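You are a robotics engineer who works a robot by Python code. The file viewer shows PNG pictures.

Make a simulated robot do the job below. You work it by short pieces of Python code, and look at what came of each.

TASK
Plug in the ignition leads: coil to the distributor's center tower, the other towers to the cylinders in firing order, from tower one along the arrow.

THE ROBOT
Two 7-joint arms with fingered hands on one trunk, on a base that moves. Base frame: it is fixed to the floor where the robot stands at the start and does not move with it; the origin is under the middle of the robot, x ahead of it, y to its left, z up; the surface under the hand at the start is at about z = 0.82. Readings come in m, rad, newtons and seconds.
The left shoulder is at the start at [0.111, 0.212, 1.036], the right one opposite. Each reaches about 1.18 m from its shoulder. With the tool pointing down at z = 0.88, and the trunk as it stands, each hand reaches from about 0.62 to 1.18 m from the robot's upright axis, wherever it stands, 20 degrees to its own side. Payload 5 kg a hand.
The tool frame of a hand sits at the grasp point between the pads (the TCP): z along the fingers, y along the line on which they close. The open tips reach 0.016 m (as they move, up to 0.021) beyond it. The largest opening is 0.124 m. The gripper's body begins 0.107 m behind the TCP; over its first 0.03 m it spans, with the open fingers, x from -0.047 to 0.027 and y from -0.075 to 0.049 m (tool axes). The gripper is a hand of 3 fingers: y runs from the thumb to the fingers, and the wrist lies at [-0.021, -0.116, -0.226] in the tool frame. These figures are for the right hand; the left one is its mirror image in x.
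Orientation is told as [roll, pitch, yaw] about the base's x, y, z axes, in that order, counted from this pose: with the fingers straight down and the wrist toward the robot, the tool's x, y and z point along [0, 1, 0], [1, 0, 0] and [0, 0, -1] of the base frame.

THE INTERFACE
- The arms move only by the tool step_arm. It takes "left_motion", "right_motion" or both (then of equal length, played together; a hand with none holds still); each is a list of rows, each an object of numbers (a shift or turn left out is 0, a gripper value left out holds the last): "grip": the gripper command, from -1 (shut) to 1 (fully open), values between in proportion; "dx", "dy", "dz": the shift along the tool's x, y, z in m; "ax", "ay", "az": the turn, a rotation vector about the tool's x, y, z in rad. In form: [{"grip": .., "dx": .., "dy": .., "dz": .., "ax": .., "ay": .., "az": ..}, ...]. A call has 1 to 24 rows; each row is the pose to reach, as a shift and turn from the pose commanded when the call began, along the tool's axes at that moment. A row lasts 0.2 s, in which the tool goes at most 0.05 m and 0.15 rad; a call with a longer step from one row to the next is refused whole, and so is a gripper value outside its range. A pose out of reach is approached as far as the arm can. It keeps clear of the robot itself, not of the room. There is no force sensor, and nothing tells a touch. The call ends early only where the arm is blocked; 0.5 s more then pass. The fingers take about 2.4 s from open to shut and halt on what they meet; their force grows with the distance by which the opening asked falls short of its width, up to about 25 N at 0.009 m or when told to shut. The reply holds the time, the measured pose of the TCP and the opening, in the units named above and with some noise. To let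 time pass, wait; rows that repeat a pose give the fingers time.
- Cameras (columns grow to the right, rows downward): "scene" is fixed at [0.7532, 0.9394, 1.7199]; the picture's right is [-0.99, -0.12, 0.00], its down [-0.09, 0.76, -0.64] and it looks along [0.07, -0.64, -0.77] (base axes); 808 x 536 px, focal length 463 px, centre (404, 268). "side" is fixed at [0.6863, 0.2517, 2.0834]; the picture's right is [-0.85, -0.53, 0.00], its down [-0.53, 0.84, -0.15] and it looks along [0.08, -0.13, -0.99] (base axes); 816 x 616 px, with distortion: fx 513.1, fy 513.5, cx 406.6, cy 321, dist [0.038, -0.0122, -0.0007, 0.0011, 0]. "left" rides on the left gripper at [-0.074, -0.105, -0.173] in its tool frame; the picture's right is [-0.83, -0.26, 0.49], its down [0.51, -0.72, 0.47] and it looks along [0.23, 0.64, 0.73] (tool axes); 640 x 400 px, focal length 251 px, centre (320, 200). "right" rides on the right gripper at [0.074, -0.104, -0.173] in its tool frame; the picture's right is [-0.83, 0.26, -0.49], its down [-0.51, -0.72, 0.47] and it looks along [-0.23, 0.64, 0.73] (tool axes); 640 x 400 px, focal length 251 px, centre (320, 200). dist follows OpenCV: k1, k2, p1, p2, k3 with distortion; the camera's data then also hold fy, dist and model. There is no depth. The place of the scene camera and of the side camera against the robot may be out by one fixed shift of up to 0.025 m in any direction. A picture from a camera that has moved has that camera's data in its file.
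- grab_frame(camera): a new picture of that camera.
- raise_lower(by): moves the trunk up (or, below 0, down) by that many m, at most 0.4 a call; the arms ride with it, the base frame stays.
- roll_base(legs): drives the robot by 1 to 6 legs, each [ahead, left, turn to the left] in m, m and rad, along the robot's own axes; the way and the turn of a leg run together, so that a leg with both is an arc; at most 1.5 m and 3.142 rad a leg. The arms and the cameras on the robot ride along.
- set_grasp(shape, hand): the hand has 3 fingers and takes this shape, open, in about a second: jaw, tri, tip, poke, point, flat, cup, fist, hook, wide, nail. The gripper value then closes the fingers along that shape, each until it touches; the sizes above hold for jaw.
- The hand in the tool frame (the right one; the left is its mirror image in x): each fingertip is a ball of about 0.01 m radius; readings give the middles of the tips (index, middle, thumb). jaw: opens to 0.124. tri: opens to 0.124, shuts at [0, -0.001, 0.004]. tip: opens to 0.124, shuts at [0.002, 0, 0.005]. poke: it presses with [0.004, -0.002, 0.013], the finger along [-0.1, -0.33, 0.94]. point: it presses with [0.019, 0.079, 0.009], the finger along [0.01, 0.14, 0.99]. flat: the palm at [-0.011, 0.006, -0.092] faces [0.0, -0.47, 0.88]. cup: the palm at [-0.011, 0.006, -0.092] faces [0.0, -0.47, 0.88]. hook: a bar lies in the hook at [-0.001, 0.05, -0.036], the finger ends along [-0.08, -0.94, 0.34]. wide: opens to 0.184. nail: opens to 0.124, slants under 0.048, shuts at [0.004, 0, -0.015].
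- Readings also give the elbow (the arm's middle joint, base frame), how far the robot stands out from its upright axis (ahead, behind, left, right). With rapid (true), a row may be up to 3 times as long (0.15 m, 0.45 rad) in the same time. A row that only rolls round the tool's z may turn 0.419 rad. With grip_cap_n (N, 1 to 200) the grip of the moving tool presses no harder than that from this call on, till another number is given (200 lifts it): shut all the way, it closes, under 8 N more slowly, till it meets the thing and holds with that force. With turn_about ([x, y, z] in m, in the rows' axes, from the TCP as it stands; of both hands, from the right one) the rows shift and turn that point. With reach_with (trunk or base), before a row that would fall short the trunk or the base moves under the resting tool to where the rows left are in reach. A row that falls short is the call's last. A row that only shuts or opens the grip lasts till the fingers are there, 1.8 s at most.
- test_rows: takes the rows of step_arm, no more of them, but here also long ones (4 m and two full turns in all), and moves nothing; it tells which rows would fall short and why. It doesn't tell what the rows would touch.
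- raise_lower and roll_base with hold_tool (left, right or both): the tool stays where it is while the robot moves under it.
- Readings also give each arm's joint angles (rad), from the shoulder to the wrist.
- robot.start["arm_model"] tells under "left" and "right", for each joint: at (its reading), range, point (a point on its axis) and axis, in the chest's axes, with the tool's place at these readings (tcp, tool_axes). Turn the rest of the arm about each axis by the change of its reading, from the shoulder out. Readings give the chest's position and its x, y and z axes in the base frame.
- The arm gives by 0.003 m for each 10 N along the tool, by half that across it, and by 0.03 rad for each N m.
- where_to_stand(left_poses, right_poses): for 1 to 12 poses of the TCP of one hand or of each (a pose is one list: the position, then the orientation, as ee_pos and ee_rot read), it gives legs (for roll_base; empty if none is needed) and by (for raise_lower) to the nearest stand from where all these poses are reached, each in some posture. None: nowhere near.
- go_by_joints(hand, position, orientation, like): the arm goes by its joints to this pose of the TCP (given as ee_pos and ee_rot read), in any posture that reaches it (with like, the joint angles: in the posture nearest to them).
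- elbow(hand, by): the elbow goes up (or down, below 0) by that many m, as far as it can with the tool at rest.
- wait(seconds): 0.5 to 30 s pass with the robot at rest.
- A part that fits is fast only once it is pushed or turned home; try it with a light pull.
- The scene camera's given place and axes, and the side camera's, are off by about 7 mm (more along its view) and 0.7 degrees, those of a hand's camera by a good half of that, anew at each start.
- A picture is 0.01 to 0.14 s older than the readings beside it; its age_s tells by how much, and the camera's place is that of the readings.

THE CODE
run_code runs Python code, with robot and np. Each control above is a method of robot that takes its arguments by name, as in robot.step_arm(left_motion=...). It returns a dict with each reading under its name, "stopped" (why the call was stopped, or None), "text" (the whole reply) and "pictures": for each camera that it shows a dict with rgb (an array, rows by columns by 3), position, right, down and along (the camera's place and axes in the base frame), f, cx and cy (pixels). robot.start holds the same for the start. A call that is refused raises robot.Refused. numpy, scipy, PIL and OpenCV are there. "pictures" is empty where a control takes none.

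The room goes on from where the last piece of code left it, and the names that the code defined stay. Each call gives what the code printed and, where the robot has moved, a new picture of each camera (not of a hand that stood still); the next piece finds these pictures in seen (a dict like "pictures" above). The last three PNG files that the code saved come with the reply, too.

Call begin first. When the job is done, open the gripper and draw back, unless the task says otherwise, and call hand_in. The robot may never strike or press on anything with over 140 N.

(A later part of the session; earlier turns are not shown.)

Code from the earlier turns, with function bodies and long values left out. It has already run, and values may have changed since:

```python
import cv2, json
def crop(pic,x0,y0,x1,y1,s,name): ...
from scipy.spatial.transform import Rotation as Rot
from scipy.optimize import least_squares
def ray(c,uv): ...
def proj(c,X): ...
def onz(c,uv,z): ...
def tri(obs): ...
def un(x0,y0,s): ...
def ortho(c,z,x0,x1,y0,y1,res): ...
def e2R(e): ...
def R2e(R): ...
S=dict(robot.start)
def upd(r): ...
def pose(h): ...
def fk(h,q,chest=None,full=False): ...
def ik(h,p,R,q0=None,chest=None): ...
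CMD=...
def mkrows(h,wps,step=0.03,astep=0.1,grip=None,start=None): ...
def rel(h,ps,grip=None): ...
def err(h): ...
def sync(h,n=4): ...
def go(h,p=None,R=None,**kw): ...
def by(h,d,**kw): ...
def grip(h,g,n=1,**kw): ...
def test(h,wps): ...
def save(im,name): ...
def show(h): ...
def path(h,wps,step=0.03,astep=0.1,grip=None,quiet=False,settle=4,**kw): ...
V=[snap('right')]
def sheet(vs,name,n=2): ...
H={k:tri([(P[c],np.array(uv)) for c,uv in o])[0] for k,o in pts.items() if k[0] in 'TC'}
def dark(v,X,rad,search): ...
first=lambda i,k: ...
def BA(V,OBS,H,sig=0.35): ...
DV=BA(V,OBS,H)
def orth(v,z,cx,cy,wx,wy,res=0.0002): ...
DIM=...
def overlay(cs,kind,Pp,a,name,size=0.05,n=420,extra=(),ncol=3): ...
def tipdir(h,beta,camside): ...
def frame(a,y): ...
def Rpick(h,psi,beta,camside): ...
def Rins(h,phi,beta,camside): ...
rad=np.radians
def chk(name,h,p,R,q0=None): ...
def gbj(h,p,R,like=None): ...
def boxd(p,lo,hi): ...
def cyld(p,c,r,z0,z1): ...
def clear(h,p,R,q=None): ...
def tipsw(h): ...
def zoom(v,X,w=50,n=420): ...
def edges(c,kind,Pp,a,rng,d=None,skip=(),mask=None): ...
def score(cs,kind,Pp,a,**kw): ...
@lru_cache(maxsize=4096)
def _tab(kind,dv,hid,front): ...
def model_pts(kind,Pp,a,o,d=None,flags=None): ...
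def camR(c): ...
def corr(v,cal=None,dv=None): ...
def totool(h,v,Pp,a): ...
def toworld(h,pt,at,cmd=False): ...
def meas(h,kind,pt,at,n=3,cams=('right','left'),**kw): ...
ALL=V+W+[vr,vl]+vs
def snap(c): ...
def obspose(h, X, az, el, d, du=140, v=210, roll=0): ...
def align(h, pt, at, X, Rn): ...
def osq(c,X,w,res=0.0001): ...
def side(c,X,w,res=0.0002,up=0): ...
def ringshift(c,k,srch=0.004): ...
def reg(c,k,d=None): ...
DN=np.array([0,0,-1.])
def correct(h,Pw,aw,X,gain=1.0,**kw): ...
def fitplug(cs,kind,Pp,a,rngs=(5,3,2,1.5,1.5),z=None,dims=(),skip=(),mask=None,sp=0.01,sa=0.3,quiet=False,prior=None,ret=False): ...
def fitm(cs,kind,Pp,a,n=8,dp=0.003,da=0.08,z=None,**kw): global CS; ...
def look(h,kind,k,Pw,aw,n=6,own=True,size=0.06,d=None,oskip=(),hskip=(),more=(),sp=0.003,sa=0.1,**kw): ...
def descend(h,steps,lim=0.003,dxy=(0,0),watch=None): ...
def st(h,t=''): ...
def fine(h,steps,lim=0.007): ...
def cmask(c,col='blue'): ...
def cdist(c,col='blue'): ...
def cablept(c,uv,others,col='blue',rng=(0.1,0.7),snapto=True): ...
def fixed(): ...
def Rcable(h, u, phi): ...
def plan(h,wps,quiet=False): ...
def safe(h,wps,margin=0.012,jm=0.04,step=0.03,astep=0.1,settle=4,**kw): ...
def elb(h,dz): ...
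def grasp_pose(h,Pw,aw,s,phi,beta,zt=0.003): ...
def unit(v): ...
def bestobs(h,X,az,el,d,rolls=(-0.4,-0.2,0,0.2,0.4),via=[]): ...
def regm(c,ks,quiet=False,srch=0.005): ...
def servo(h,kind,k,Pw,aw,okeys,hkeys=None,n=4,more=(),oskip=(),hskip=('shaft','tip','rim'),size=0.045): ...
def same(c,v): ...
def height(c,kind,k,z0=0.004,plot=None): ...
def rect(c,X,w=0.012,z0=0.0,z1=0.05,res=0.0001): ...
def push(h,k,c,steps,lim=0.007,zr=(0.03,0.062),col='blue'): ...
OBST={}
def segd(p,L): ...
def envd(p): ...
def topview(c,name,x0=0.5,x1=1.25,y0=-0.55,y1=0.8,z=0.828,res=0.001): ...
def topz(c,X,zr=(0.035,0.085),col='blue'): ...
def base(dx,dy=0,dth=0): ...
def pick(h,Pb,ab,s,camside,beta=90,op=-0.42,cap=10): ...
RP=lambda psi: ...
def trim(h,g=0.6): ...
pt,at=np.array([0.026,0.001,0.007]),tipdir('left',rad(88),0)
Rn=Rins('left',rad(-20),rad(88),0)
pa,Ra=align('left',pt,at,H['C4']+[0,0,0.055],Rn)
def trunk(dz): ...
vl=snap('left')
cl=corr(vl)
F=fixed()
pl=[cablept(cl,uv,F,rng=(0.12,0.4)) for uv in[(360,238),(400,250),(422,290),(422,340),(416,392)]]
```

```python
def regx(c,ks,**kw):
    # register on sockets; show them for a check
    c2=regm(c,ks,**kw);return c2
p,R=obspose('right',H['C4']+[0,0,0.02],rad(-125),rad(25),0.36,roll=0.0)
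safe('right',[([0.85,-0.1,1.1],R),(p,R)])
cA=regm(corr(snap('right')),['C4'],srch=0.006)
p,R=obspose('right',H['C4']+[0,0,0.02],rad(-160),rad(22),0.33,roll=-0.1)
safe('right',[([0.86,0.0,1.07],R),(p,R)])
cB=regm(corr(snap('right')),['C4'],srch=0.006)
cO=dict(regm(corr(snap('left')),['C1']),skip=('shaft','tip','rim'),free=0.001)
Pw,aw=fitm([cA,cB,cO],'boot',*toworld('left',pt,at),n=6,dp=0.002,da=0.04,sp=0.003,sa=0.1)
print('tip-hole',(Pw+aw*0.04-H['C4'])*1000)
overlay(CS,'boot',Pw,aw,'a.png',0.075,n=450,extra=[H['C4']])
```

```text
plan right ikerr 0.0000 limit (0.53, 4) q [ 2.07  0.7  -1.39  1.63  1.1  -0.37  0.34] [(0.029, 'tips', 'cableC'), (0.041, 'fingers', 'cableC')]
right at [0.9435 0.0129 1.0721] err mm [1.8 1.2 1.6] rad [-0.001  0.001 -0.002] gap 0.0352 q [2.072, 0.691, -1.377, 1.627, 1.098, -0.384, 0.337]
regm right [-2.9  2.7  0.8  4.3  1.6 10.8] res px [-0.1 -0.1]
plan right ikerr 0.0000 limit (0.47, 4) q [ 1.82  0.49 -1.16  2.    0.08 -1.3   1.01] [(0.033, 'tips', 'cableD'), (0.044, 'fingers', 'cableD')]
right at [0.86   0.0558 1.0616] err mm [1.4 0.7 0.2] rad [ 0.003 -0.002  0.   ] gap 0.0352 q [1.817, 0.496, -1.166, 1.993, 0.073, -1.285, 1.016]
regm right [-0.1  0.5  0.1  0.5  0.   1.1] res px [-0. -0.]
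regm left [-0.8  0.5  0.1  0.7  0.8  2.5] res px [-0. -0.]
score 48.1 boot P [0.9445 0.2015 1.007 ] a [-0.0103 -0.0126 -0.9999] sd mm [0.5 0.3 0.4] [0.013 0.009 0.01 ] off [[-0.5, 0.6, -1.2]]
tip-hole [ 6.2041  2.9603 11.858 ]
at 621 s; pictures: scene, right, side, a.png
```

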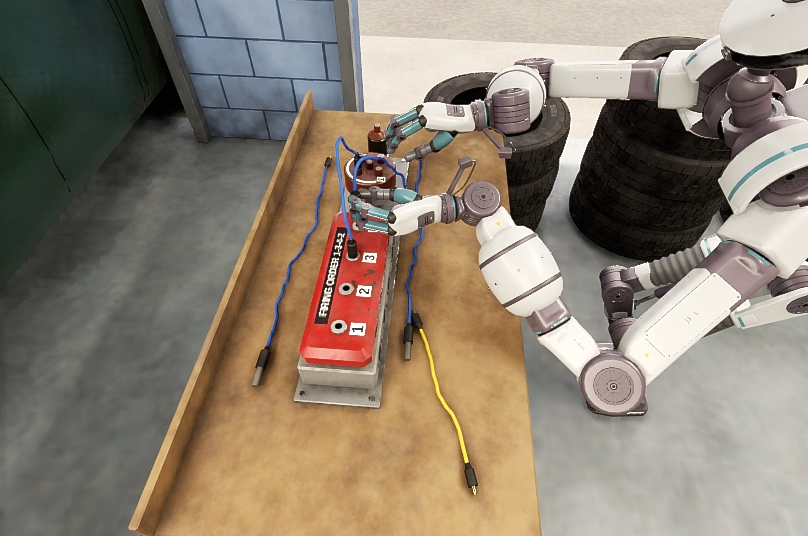

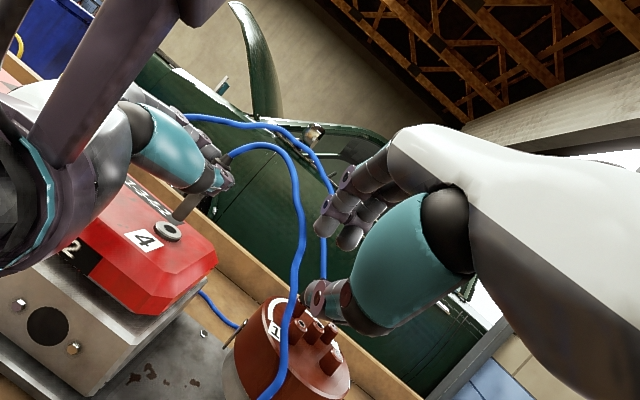

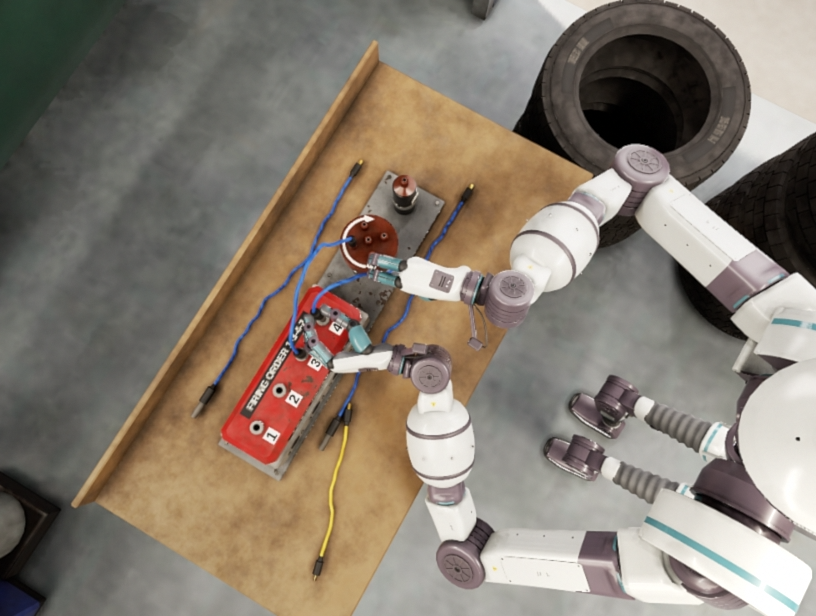

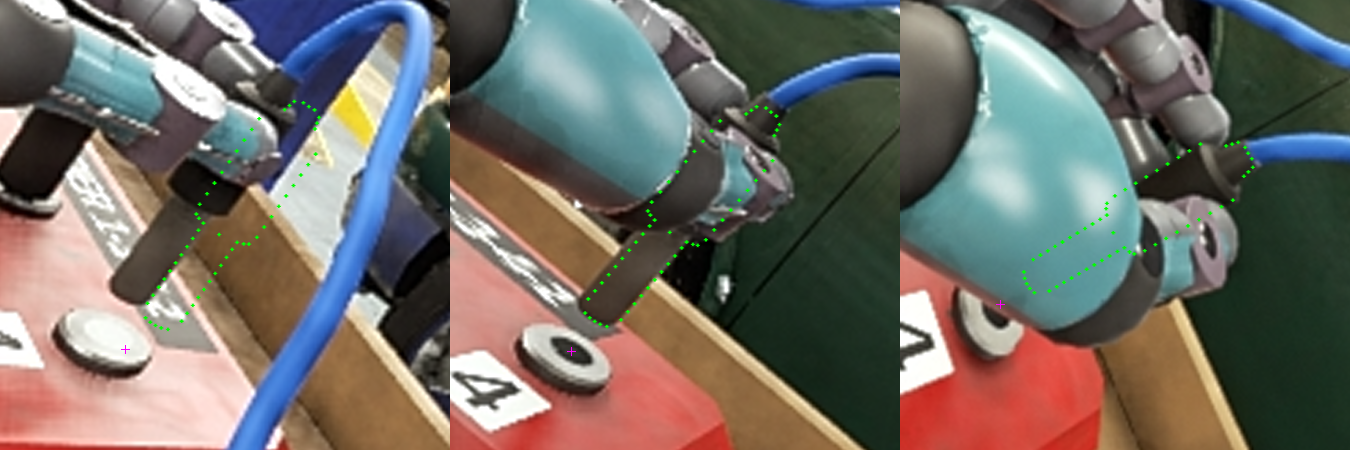

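```python
def ringshift(c,k,srch=0.004):
    X=H[k];w=0.034;res=0.0002;im0=ortho(c,X[2],X[0]-w,X[0]+w,X[1]-w,X[1]+w,res).astype(np.float32);im=np.sqrt(im0+8)*16
    t=c['position']-X;th0=np.arctan2(-t[0],-t[1]);n0=w/res;m=int(srch/res);D=np.arange(-m,m+1);sc=np.zeros((len(D),len(D)))
    def acc(img,r,ths,wt,off=0,cap=1e9):
        gx=cv2.Sobel(img,cv2.CV_32F,1,0,ksize=3)/8;gy=cv2.Sobel(img,cv2.CV_32F,0,1,ksize=3)/8;s=0
        for th in ths:
            g=np.clip(gx*np.cos(th)+gy*np.sin(th),-cap,cap).astype(np.float32)
            s=s+cv2.getRectSubPix(g,(len(D),len(D)),(float(n0+(r*np.cos(th)+off*np.cos(th0))/res),float(n0+(r*np.sin(th)+off*np.sin(th0))/res)))
        return wt*s/len(ths)
    lum=im.mean(2);red=(im[...,0]-im[...,1]);full=np.linspace(0,2*np.pi,36,endpoint=False)
    if k[0]=='C' and k!='CO':
        sc+=acc(lum,0.007,full,1.0)+acc(red,0.0148,th0+np.pi+np.linspace(-1.7,1.7,30),2.0)
    else:
        sc+=acc(lum,0.0035,full,1.0,cap=25)+acc(red,0.0051,full,1.5,cap=12)
    sc=cv2.GaussianBlur(sc,(0,0),1.2);iy,ix=np.unravel_index(sc.argmax(),sc.shape)
    return np.array([-D[iy]*res,-D[ix]*res,0])
rs_=[v for v in ALL if v['cam']=='right']
vA,vB=rs_[-2],rs_[-1]
print(ringshift(corr(vA),'C4',0.006),ringshift(corr(vB),'C4',0.006))
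cA=regm(corr(vA),['C4'],srch=0.006);cB=regm(corr(vB),['C4'],srch=0.006)
Pw,aw=fitm([cA,cB,cO],'boot',*toworld('left',pt,at),n=6,dp=0.002,da=0.04,sp=0.003,sa=0.1)
print('tip-hole',(Pw+aw*0.04-H['C4'])*1000)
overlay(CS,'boot',Pw,aw,'a.png',0.075,n=450,extra=[H['C4']])
```

```text
[-0.0018 -0.0032  0.    ] [ 0.    -0.001  0.   ]
regm right [ 0.1  0.5  0.8  2.1 -1.1  0.5] res px [ 0. -0.]
regm right [-0.1  0.5  0.1  0.5  0.   1.1] res px [-0. -0.]
score 66.7 boot P [0.9381 0.1998 1.0125] a [-0.042  -0.0301 -0.9987] sd mm [0.4 0.3 0.3] [0.011 0.008 0.01 ] off [[0.1, 0.9, 1.0]]
tip-hole [-1.5132  0.5669 17.3669]
at 621 s; pictures: a.png
```

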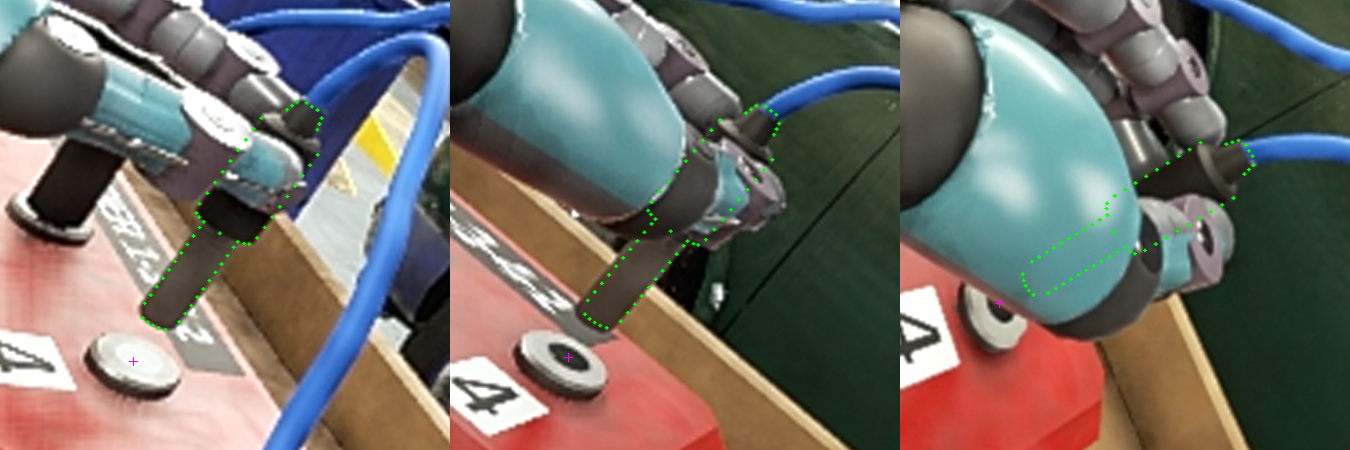

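```python
pt,at=pose('left')[1].T@(Pw-pose('left')[0]),pose('left')[1].T@aw;print(pt,at)
trim('left')
p,R=obspose('right',H['C4']+[0,0,0.02],rad(-125),rad(25),0.36,roll=0.0)
safe('right',[([0.88,0.02,1.075],R),(p,R)])
Pw,aw=correct('left',Pw,aw,H['C4']+[0,0,0.0455])
Pw,aw=servo('left','boot','C4',Pw,aw,['C4'],['C1'],size=0.07);cR=CS[0]
```

```text
[0.0238 0.0012 0.007 ] [ 0.9992 -0.0398  0.0037]
plan right ikerr 0.0000 limit (0.57, 4) q [ 2.06  0.7  -1.37  1.64  1.1  -0.38  0.33] [(0.029, 'tips', 'cableC'), (0.041, 'fingers', 'cableC')]
right at [0.9419 0.0141 1.0705] err mm [ 0.2  2.4 -0. ] rad [-0.    -0.003 -0.002] gap 0.0352 q [2.066, 0.698, -1.388, 1.639, 1.079, -0.372, 0.356]
left at [0.9296 0.1979 1.0237] err mm [-1.1  0.2 -0.7] rad [-0.001  0.004 -0.002] gap 0.0175 q [1.272, 0.595, -0.702, 1.909, -0.464, -1.183, 2.658]
regm right [-0.3 -0.8 -1.8 -4.2  2.5 -0.5] res px [-0.   0.1]
regm left [-1.4  0.8  0.1  0.9  1.2  4.5] res px [-0. -0.]
score 42.6 boot P [0.9375 0.1962 0.995 ] a [-0.0142 -0.0051 -0.9999] sd mm [0.5 0.6 0.4] [0.011 0.012 0.01 ] off [[-0.0, -0.1, -0.1]]
tip-hole mm [-0.9 -2.  -0.5] tool [0.0287 0.     0.0083] [ 0.9988 -0.0497 -0.0028]
at 625 s; pictures: scene, right, left, side, a.png
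```

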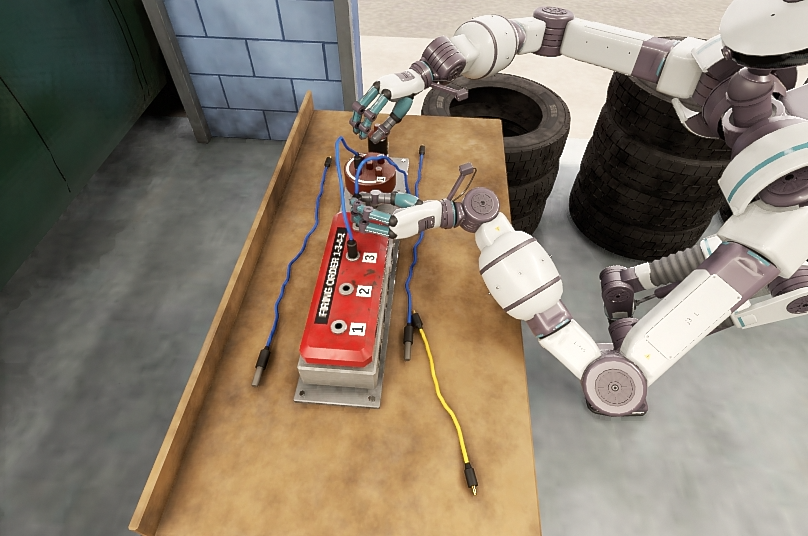

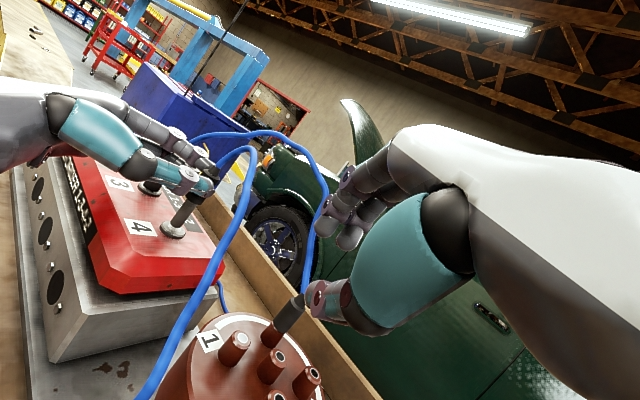

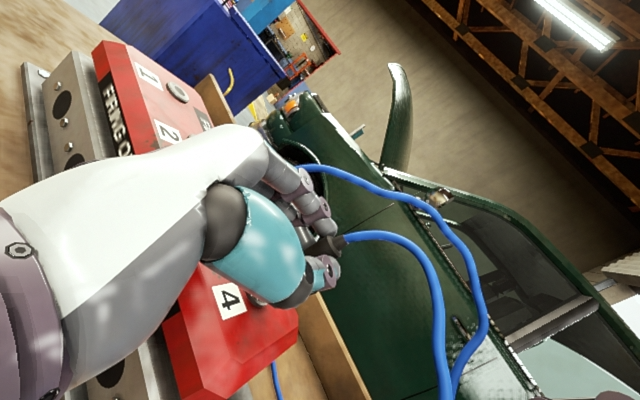

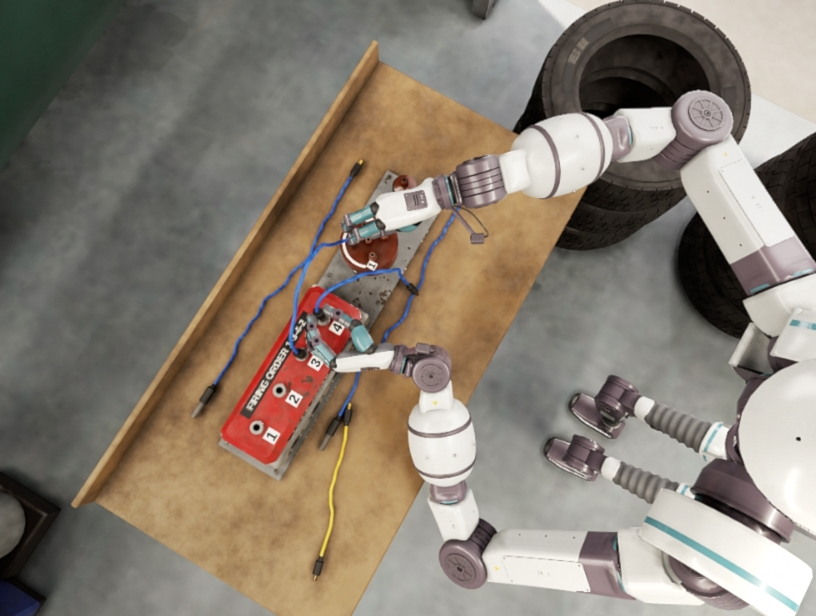

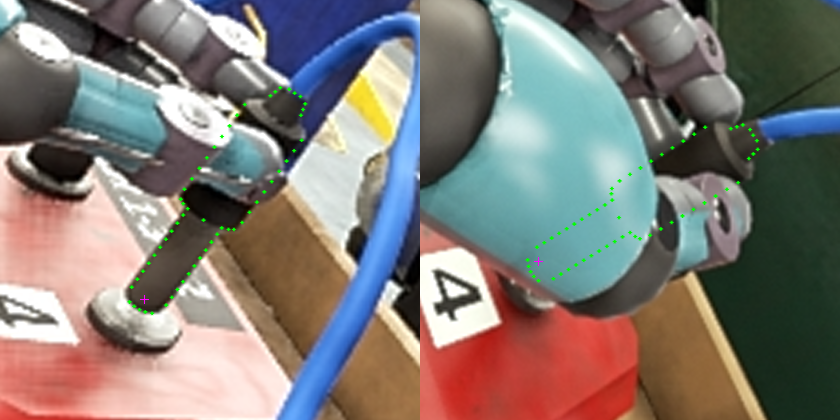

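```python
REF={k:corr(V[i],None,DV[i]) for k,i in(('C1',8),('C2',8),('C3',9),('C4',9))}
LAB={k:np.r_[H[k][:2]+np.array([-0.036,-0.001]),H[k][2]-0.004] for k in REF}
def labim(c,X,w,res=0.0002):
    im=ortho(c,X[2],X[0]-w,X[0]+w,X[1]-w,X[1]+w,res).astype(np.float32);return np.sqrt(im[...,1]+8)
def labshift(c,k,srch=0.008,X=None):
    X=LAB[k] if X is None else X
    T=cv2.GaussianBlur(labim(REF[k],X,0.016),(0,0),3);I=cv2.GaussianBlur(labim(c,X,0.016+srch),(0,0),2)
    m=cv2.matchTemplate(I,T,cv2.TM_CCOEFF_NORMED);iy,ix=np.unravel_index(m.argmax(),m.shape);n=(m.shape[0]-1)/2
    return np.array([-(iy-n)*0.0002,-(ix-n)*0.0002,0]),float(m.max())
for dz in(-0.002,-0.001,0,0.001,0.002):
    X=LAB['C4']+[0,0,dz];print(dz,[np.round(labshift(c,'C4',X=X)[0][:2]*1000,1) for c in(cA,cB,corr(V[12],None,DV[12]),corr(V[7],None,DV[7]),corr(V[4],None,DV[4]))])
save((np.hstack([labim(REF[k],LAB[k],0.02)[:199,:199] for k in REF])*15).astype(np.uint8),'a.png')
```

```text
-0.002 [array([2.6, 2.6]), array([ 0.2, -0. ]), array([-0., -0.]), array([-0., -0.]), array([-0., -0.])]
-0.001 [array([1.6, 1. ]), array([-1.4, -0.8]), array([-0.8, -0. ]), array([-0.8,  0.6]), array([-0.4, -0.4])]
0 [array([ 0.8, -0.8]), array([-3.2, -1.6]), array([-1.4, -0. ]), array([-1.4,  1. ]), array([-1. , -0.8])]
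0.001 [array([-0. , -2.4]), array([-4.8, -2.6]), array([-2. , -0.2]), array([-2.2,  1.6]), array([-1.4, -1.4])]
0.002 [array([-0.8, -4.2]), array([-6.4, -3.4]), array([-2.6, -0.2]), array([-3. ,  2.2]), array([-1.8, -1.8])]
at 625 s; pictures: a.png
```

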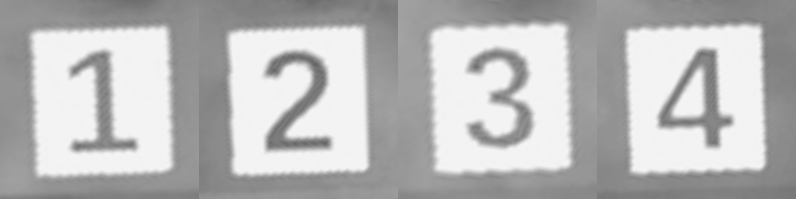

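```python
for k in LAB:LAB[k][2]=H[k][2]-0.006
def regm(c,ks,quiet=False,srch=0.005):
    c0=c
    for it in range(2):
        obs=[]
        for k in ks:
            if k[0]=='L':
                kk='C'+k[1];d,m=labshift(c,kk,0.010 if it==0 else 0.003)
                if m>0.6:obs.append((LAB[kk],proj(c,LAB[kk]+d)))
                elif it==0:print('  weak',k,round(m,2))
            else:obs.append((H[k],proj(c,H[k]+ringshift(c,k,srch if it==0 else 0.002))))
        if not obs:print('  no landmarks');return c0
        def mk(x):
            c2=dict(c0);Rr=Rot.from_rotvec(x[3:]).as_matrix();c2['position']=c0['position']+x[:3]
            for n in('right','down','along'):c2[n]=Rr@c0[n]
            return c2
        f=lambda x:np.r_[np.concatenate([(proj(mk(x),X)-uv)/0.25 for X,uv in obs]),x[:3]/0.0015,x[3:]/0.004]
        s=least_squares(f,np.zeros(6),loss='soft_l1',f_scale=2,x_scale=1e-3);c=mk(s.x)
    if not quiet:print('regm',c['cam'],np.round(s.x*1000,1),'res px',np.round(s.fun[:-6]*0.25,1))
    return c
cA=regm(corr(vA),['L4','L3']);cB=regm(corr(vB),['L4','C4'])
cO2=dict(regm(corr([v for v in ALL if v['cam']=='left'][-2]),['L4','L1']),skip=('shaft','tip','rim'),free=0.0005)
P1,a1=fitm([cA,cB,cO2],'boot',np.array([0.9381,0.1998,1.0125]),DN,n=4,dp=0.001,da=0.04,sp=0.003,sa=0.1);print((P1+a1*0.04-H['C4'])*1000)
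Pw,aw=servo('left','boot','C4',H['C4']+[0,0,0.045],DN,['L4','L3'],['L4','L1'],size=0.07);cR=CS[0]
```

```text
regm right [-0.5  1.1 -0.2 -0.8  0.8  0.5] res px [-0.1 -0.1  0.   0.2]
regm right [-0.4  0.5  0.   0.6 -0.1  0.9] res px [-0.1  0.   0.1 -0. ]
regm left [ 0.2  2.2 -0.7 -0.3  0.5  1.8] res px [-0.  -0.1 -0.   0. ]
score 73.9 boot P [0.9369 0.1995 1.0107] a [-0.0439 -0.0298 -0.9986] sd mm [0.3 0.3 0.2] [0.01  0.007 0.01 ] off [[0.1, -0.2, 0.4]]
[-2.8134  0.3006 15.5603]
regm right [-0.2  0.6  0.2 -0.   0.   1.1] res px [ 0.  -0.1 -0.   0.1]
regm left [-0.6  2.2 -0.4 -0.4  1.   4.3] res px [-0. -0. -0.  0.]
score 45.8 boot P [0.9372 0.198  0.9985] a [-0.0033  0.0108 -0.9999] sd mm [0.5 0.6 0.4] [0.01 0.01 0.01] off [[0.0, 0.1, 0.4]]
tip-hole mm [-0.9  0.3  3. ] tool [0.0252 0.0016 0.0073] [ 0.9995 -0.031   0.002 ]
at 625 s; pictures: a.png
```

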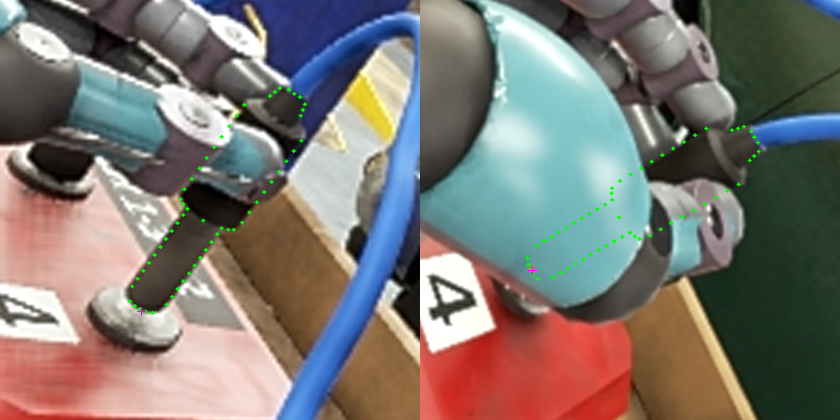

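```python
def drive(h,k,c,kind,stop_face,step=0.002,lim=0.011,col='blue',maxn=40,free=0):
    # push down until the body's face is stop_face mm over the socket (by the tracked top) or the lag passes lim
    o='right' if h=='left' else 'left';L=(DIM[kind]['lb']+DIM[kind]['lt'])*1000-1.7
    f=None
    for i in range(maxn):
        s=step if i or not free else free
        if not by(h,[0,0,-s],quiet=True,settle=3,step=0.003):return None
        e=err(h);v=snap(o);zt=(pose(h)[0][2]-H[k][2])
        f=topz(same(c,v),H[k],(zt-0.002,zt+0.036),col)-L
        print('cmd %.4f z %.4f'%(CMD[h][0][2],pose(h)[0][2]),np.round(e[0]*1000,1),np.round(e[1],3),'face %.1f'%f,'gap',S[h+'_finger_gap'])
        if f<=stop_face or e[0][2]>lim:break
    return f
grip('left',-1,2,grip_cap_n=25)
by('left',[0.0008,-0.0002,0],quiet=True)
drive('left','C4',cR,'boot',9,step=0.003,lim=0.0105,maxn=16)
save(zoom(snap('right'),H['C4']+[0,0,0.03],60,500),'a.png')
```

```text
left gap 0.0175 [[-0.0113, 0.0187, 0.0048], [0.0131, 0.0175, 0.0041], [-0.0021, -0.0157, 0.0022]] None
cmd 1.0214 z 1.0217 [ 1.6 -0.1  0.3] [-0.002  0.003 -0.002] face 41.8 gap 0.0165
cmd 1.0184 z 1.0212 [-0.7 -0.9  2.8] [-0.002  0.003 -0.002] face 40.2 gap 0.0165
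cmd 1.0154 z 1.0200 [0.2 0.3 4.6] [-0.    -0.007 -0.002] face 40.2 gap 0.0169
cmd 1.0124 z 1.0184 [-0.4 -1.3  6. ] [-0.001 -0.01  -0.002] face 39.8 gap 0.0167
cmd 1.0094 z 1.0191 [-2.   0.5  9.7] [-0.001 -0.012  0.001] face 39.3 gap 0.0169
cmd 1.0064 z 1.0165 [-2.1 -0.2 10.1] [-0.001 -0.014  0.   ] face 38.9 gap 0.0155
cmd 1.0034 z 1.0163 [-1.8 -0.7 12.9] [ 0.001 -0.016 -0.   ] face 38.6 gap 0.0154
at 633 s; pictures: scene, left, side, a.png
```

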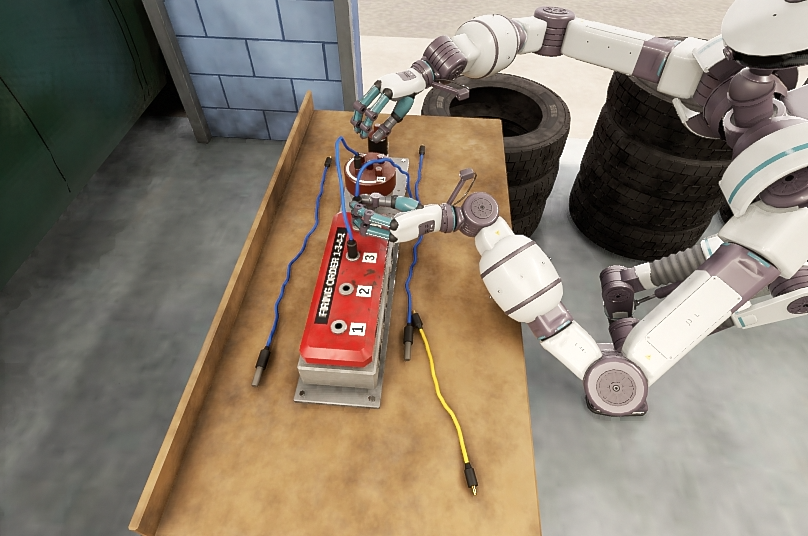

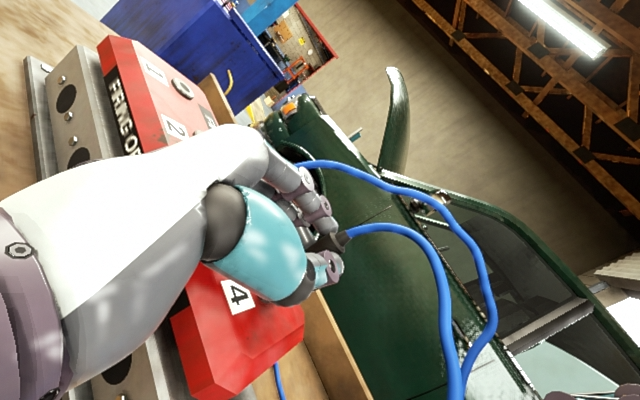

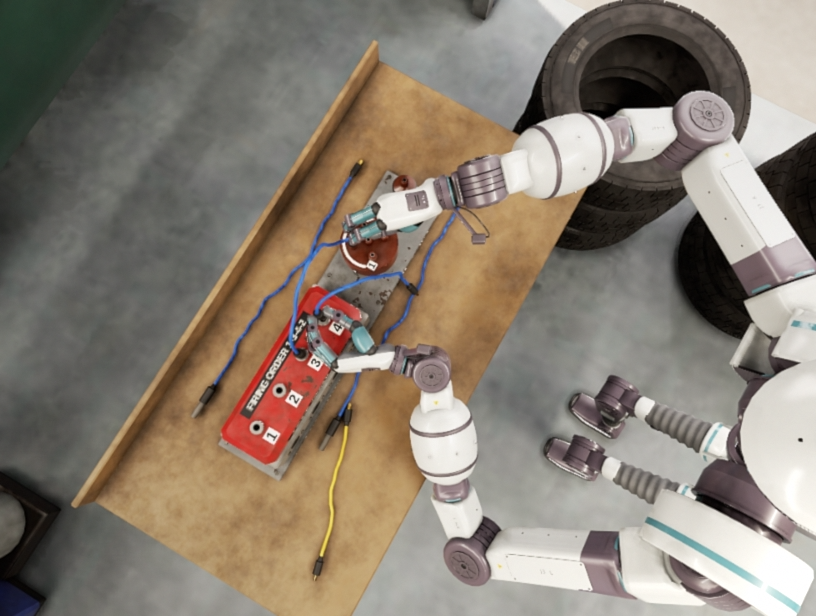

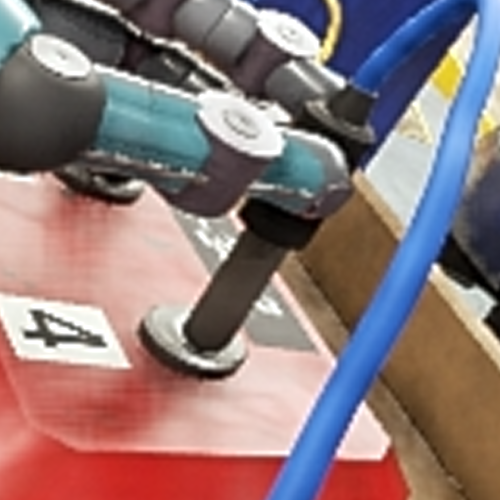

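```python
by('left',[0,0,0.018],step=0.004)
Pw,aw=servo('left','boot','C4',H['C4']+[0,0,0.045],DN,['L4','L3'],['L4','L1'],size=0.07,n=8)
Pw,aw=servo('left','boot','C4',Pw,aw,['L4','L3'],['L4','L1'],size=0.07,n=4);cR=CS[0]
```

```text
left at [0.9305 0.1973 1.0208] err mm [-1.  -0.2 -0.6] rad [-0.001  0.003 -0.004] gap 0.0149 q [1.25, 0.571, -0.672, 1.906, -0.48, -1.166, 2.635]
  weak L3 0.37
regm right [-0.3  0.5  0.4  1.3  0.   1.1] res px [-0. -0.]
regm left [-0.5  2.6 -0.6 -0.5  1.2  3.6] res px [-0. -0. -0.  0.]
score 46.8 boot P [0.9389 0.1961 0.9974] a [ 0.02   -0.0164 -0.9997] sd mm [0.5 0.6 0.4] [0.011 0.012 0.01 ] off [[0.1, 0.1, 0.4]]
tip-hole mm [ 1.8 -2.6  1.9] tool [0.0234 0.0008 0.0085] [ 0.9983 -0.0494  0.0322]
  weak L3 0.4
regm right [-0.3  0.5  0.4  1.3  0.   1.1] res px [-0. -0.]
regm left [-0.5  2.6 -0.6 -0.5  1.2  3.6] res px [-0. -0. -0.  0.]
score 46.9 boot P [0.9391 0.1961 0.9973] a [ 0.0249 -0.0174 -0.9995] sd mm [0.5 0.6 0.4] [0.011 0.012 0.01 ] off [[0.1, 0.1, 0.4]]
tip-hole mm [ 2.2 -2.7  1.9] tool [0.0235 0.0008 0.0087] [ 0.9981 -0.0487  0.0371]
at 635 s; pictures: scene, left, side, a.png
```

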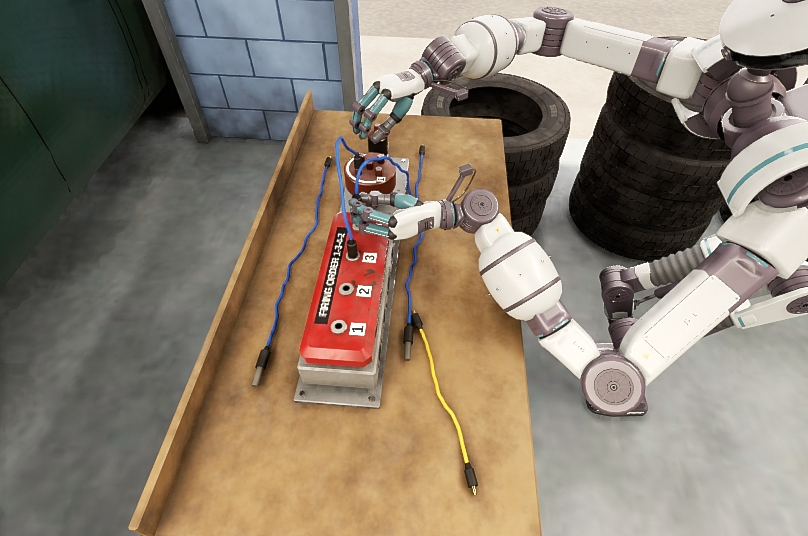

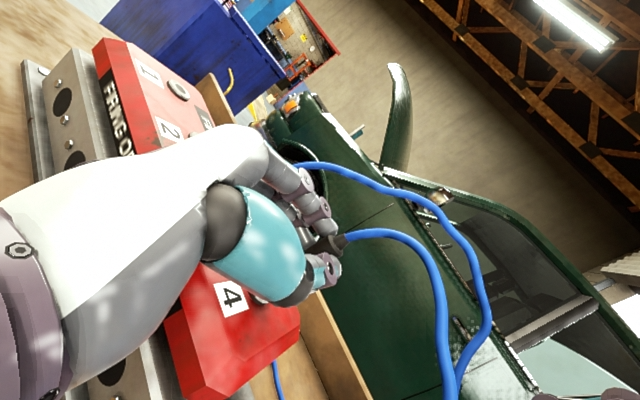

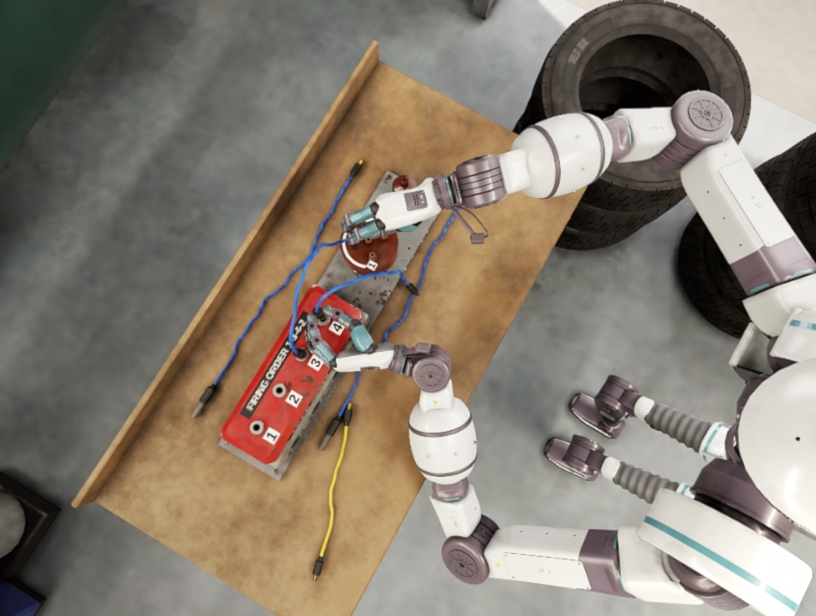

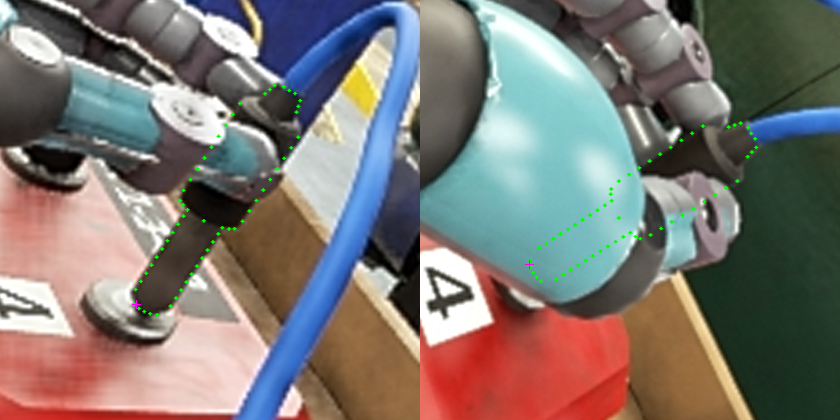

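```python
Pw,aw=correct('left',Pw,aw,H['C4']+[0,0,0.0435],gain=0.8)
Pw,aw=servo('left','boot','C4',Pw,aw,['L4'],['L4','L1'],size=0.07,n=4);cR=CS[0]
tip=Pw+aw*0.04-H['C4']
def enter(h,k,c,kind,depth,col='blue',step=0.002):
    # gentle entry: stop at once if the lag passes 2.6 mm before the friction zone
    return drive(h,k,c,kind,DIM[kind]['ls']*1000-depth,step=step,lim=0.0026,col=col,maxn=12)
if np.hypot(*tip[:2])<0.0015:
    by('left',[-tip[0]*0.8,-tip[1]*0.8,0],quiet=True);f=enter('left','C4',cR,'boot',8)
```

```text
left at [0.9302 0.1969 1.0229] err mm [-0.6 -2.3  0. ] rad [ 0.002  0.001 -0.002] gap 0.0151 q [1.258, 0.578, -0.674, 1.915, -0.456, -1.18, 2.606]
regm right [-0.3  0.4  0.4  1.3 -0.1  0.9] res px [-0. -0.]
regm left [ 0.8  2.7 -0.4 -2.4 -0.4  2.5] res px [ 0.  -0.1 -0.   0.1]
score 48.4 boot P [0.9374 0.1967 0.9987] a [ 0.0108 -0.002  -0.9999] sd mm [0.5 0.6 0.4] [0.01  0.011 0.01 ] off [[0.0, 0.2, 0.3]]
tip-hole mm [-0.  -1.5  3.2] tool [0.0241 0.001  0.0076] [ 0.9979 -0.0491  0.0416]
cmd 1.0209 z 1.0210 [-0.5 -1.9  0.1] [ 0.002  0.001 -0.002] face 43.1 gap 0.0155
cmd 1.0189 z 1.0181 [-2.5 -0.1 -0.8] [ 0.002  0.001 -0.002] face 41.3 gap 0.0155
cmd 1.0169 z 1.0167 [ 0.1  0.1 -0.2] [ 0.002  0.001 -0.002] face 40.2 gap 0.0154
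cmd 1.0149 z 1.0165 [ 0.3 -0.6  1.6] [ 0.004 -0.004 -0.002] face 39.9 gap 0.0154
cmd 1.0129 z 1.0161 [-0.9 -0.2  3.2] [ 0.003 -0.006 -0.003] face 38.9 gap 0.0154
at 642 s; pictures: scene, left, side, a.png
```

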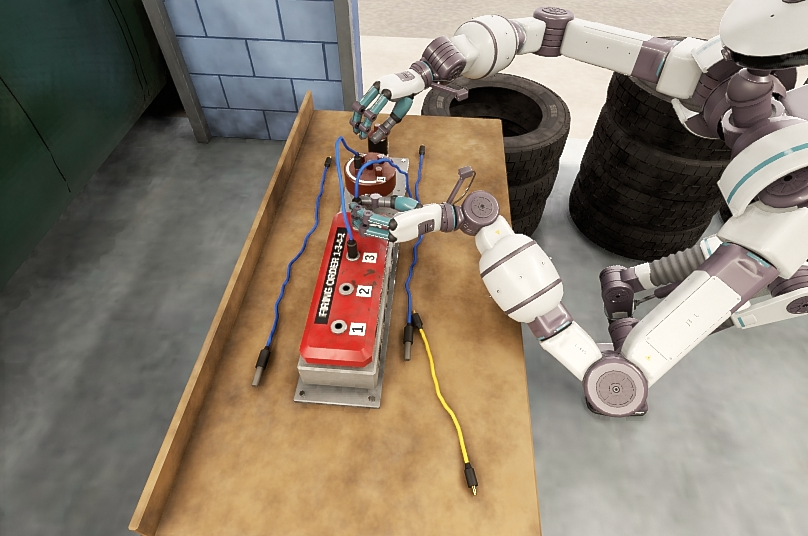

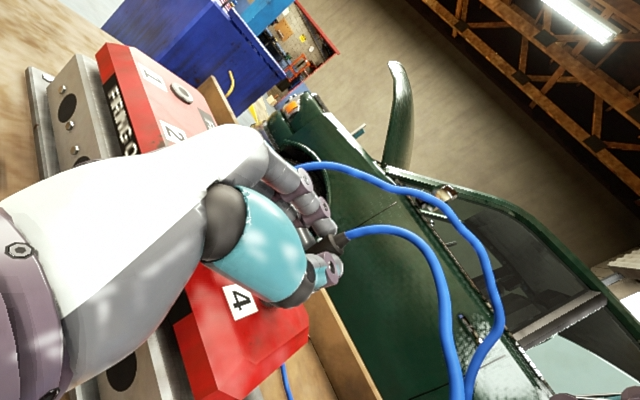

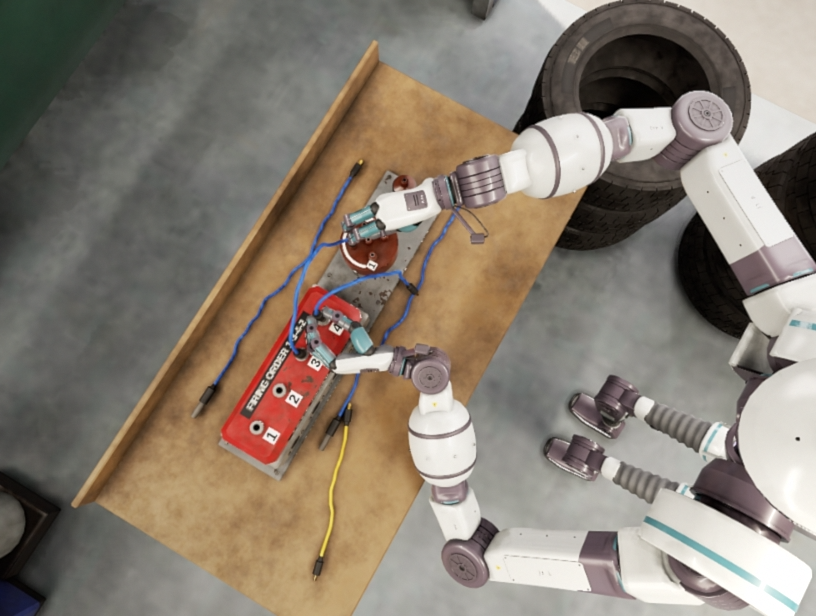

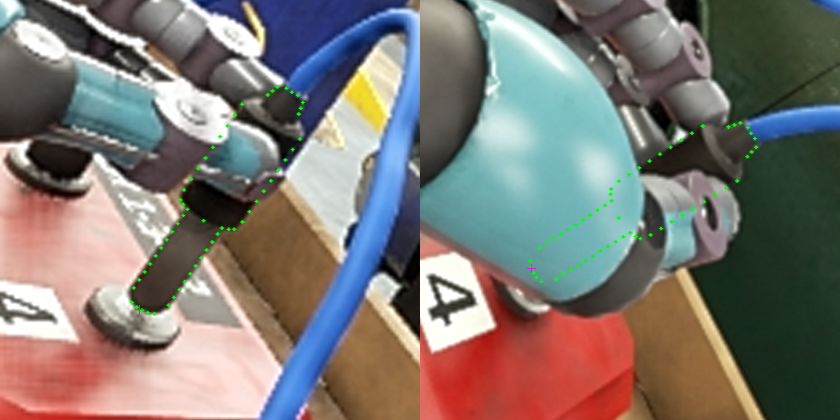

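```python
by('left',[0,0,0.002],quiet=True)
v=snap('right');c=regm(corr(v),['L4'])
def fit_contact(c,kind,k,aw,dz=0.0):
    P0=H[k]+[0,0,DIM[kind]['ls']+dz];Pq,aq=fitm([c],kind,P0,aw,n=4,dp=0.001,da=0.02,sp=0.003,sa=0.02)
    tip=Pq+aq*DIM[kind]['ls'];X=onz(c,proj(c,tip),H[k][2]+dz)
    print('tip on ring plane',np.round((X-H[k])*1000,1));return X-H[k],Pq,aq
d,Pq,aq=fit_contact(c,'boot','C4',aw,-0.0003)
save(np.hstack([osq(c,H['C4'],0.024),osq(regm(corr(snap('left')),['L4']),H['C4'],0.024)]),'a.png')
```

```text
regm right [-0.3  0.5  0.4  1.3  0.   1.1] res px [-0. -0.]
score 39.9 boot P [0.9376 0.1989 0.9927] a [ 0.0244 -0.0017 -0.9997] sd mm [1.2 1.6 0.9] [0.01  0.013 0.01 ] off []
tip on ring plane [-2.  -2.9 -0.3]
regm left [-0.3  2.1  0.1  1.8  0.1  2.2] res px [-0. -0.]
at 643 s; pictures: scene, side, a.png
```

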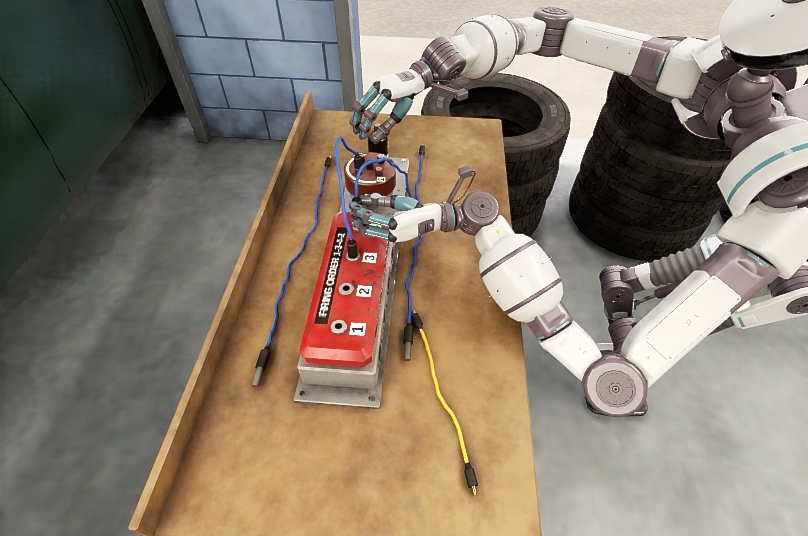

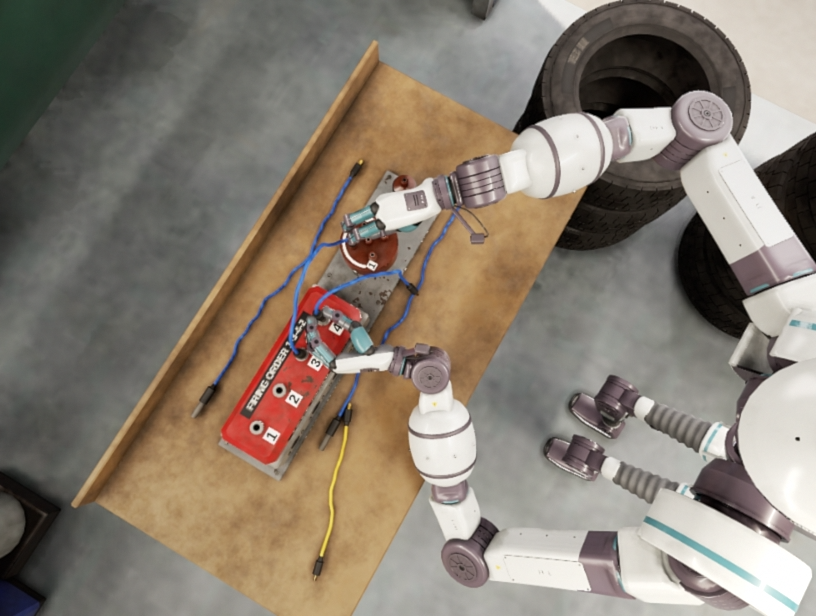

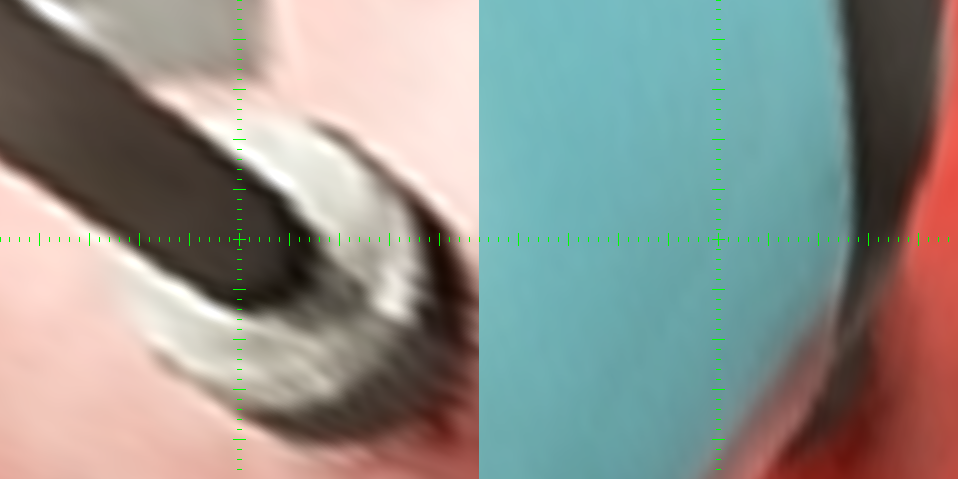

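```python
import inspect
print(d, CMD['left'][0], pose('left')[0], err('left'))
by('left',[0,0,0.004],step=0.004)
by('left',[0.0018,0.0024,0],step=0.004)
v=snap('right'); c=same(cR,v)
dd,Pq,aq=fit_contact(c,'boot','C4',DN,dz=0.003)
print(Pq,aq)
overlay(CS,'boot',Pq,aq,'a.png',0.06,n=600,extra=[H['C4']])
```

```text
[-0.002  -0.0029 -0.0003] [0.9309 0.2003 1.0149] [0.9297 0.1993 1.0147] (array([-0.0012, -0.001 , -0.0002]), array([ 0.0035, -0.0049, -0.0025]))
left at [0.9308 0.2    1.0198] err mm [-0.1 -0.3  0.9] rad [ 0.003 -0.001 -0.003] gap 0.0154 q [1.255, 0.583, -0.675, 1.911, -0.459, -1.175, 2.613]
left at [0.9326 0.2019 1.0202] err mm [-0.1 -0.8  1.3] rad [ 0.003 -0.001 -0.003] gap 0.0151 q [1.257, 0.583, -0.674, 1.906, -0.457, -1.171, 2.613]
score 33.6 boot P [0.9367 0.196  0.9971] a [-0.0063 -0.0155 -0.9999] sd mm [1.2 1.7 0.9] [0.012 0.015 0.01 ] off []
tip on ring plane [-2.9 -4.8  3. ]
[0.9367 0.196  0.9971] [-0.0063 -0.0155 -0.9999]
at 645 s; pictures: scene, left, side, a.png
```

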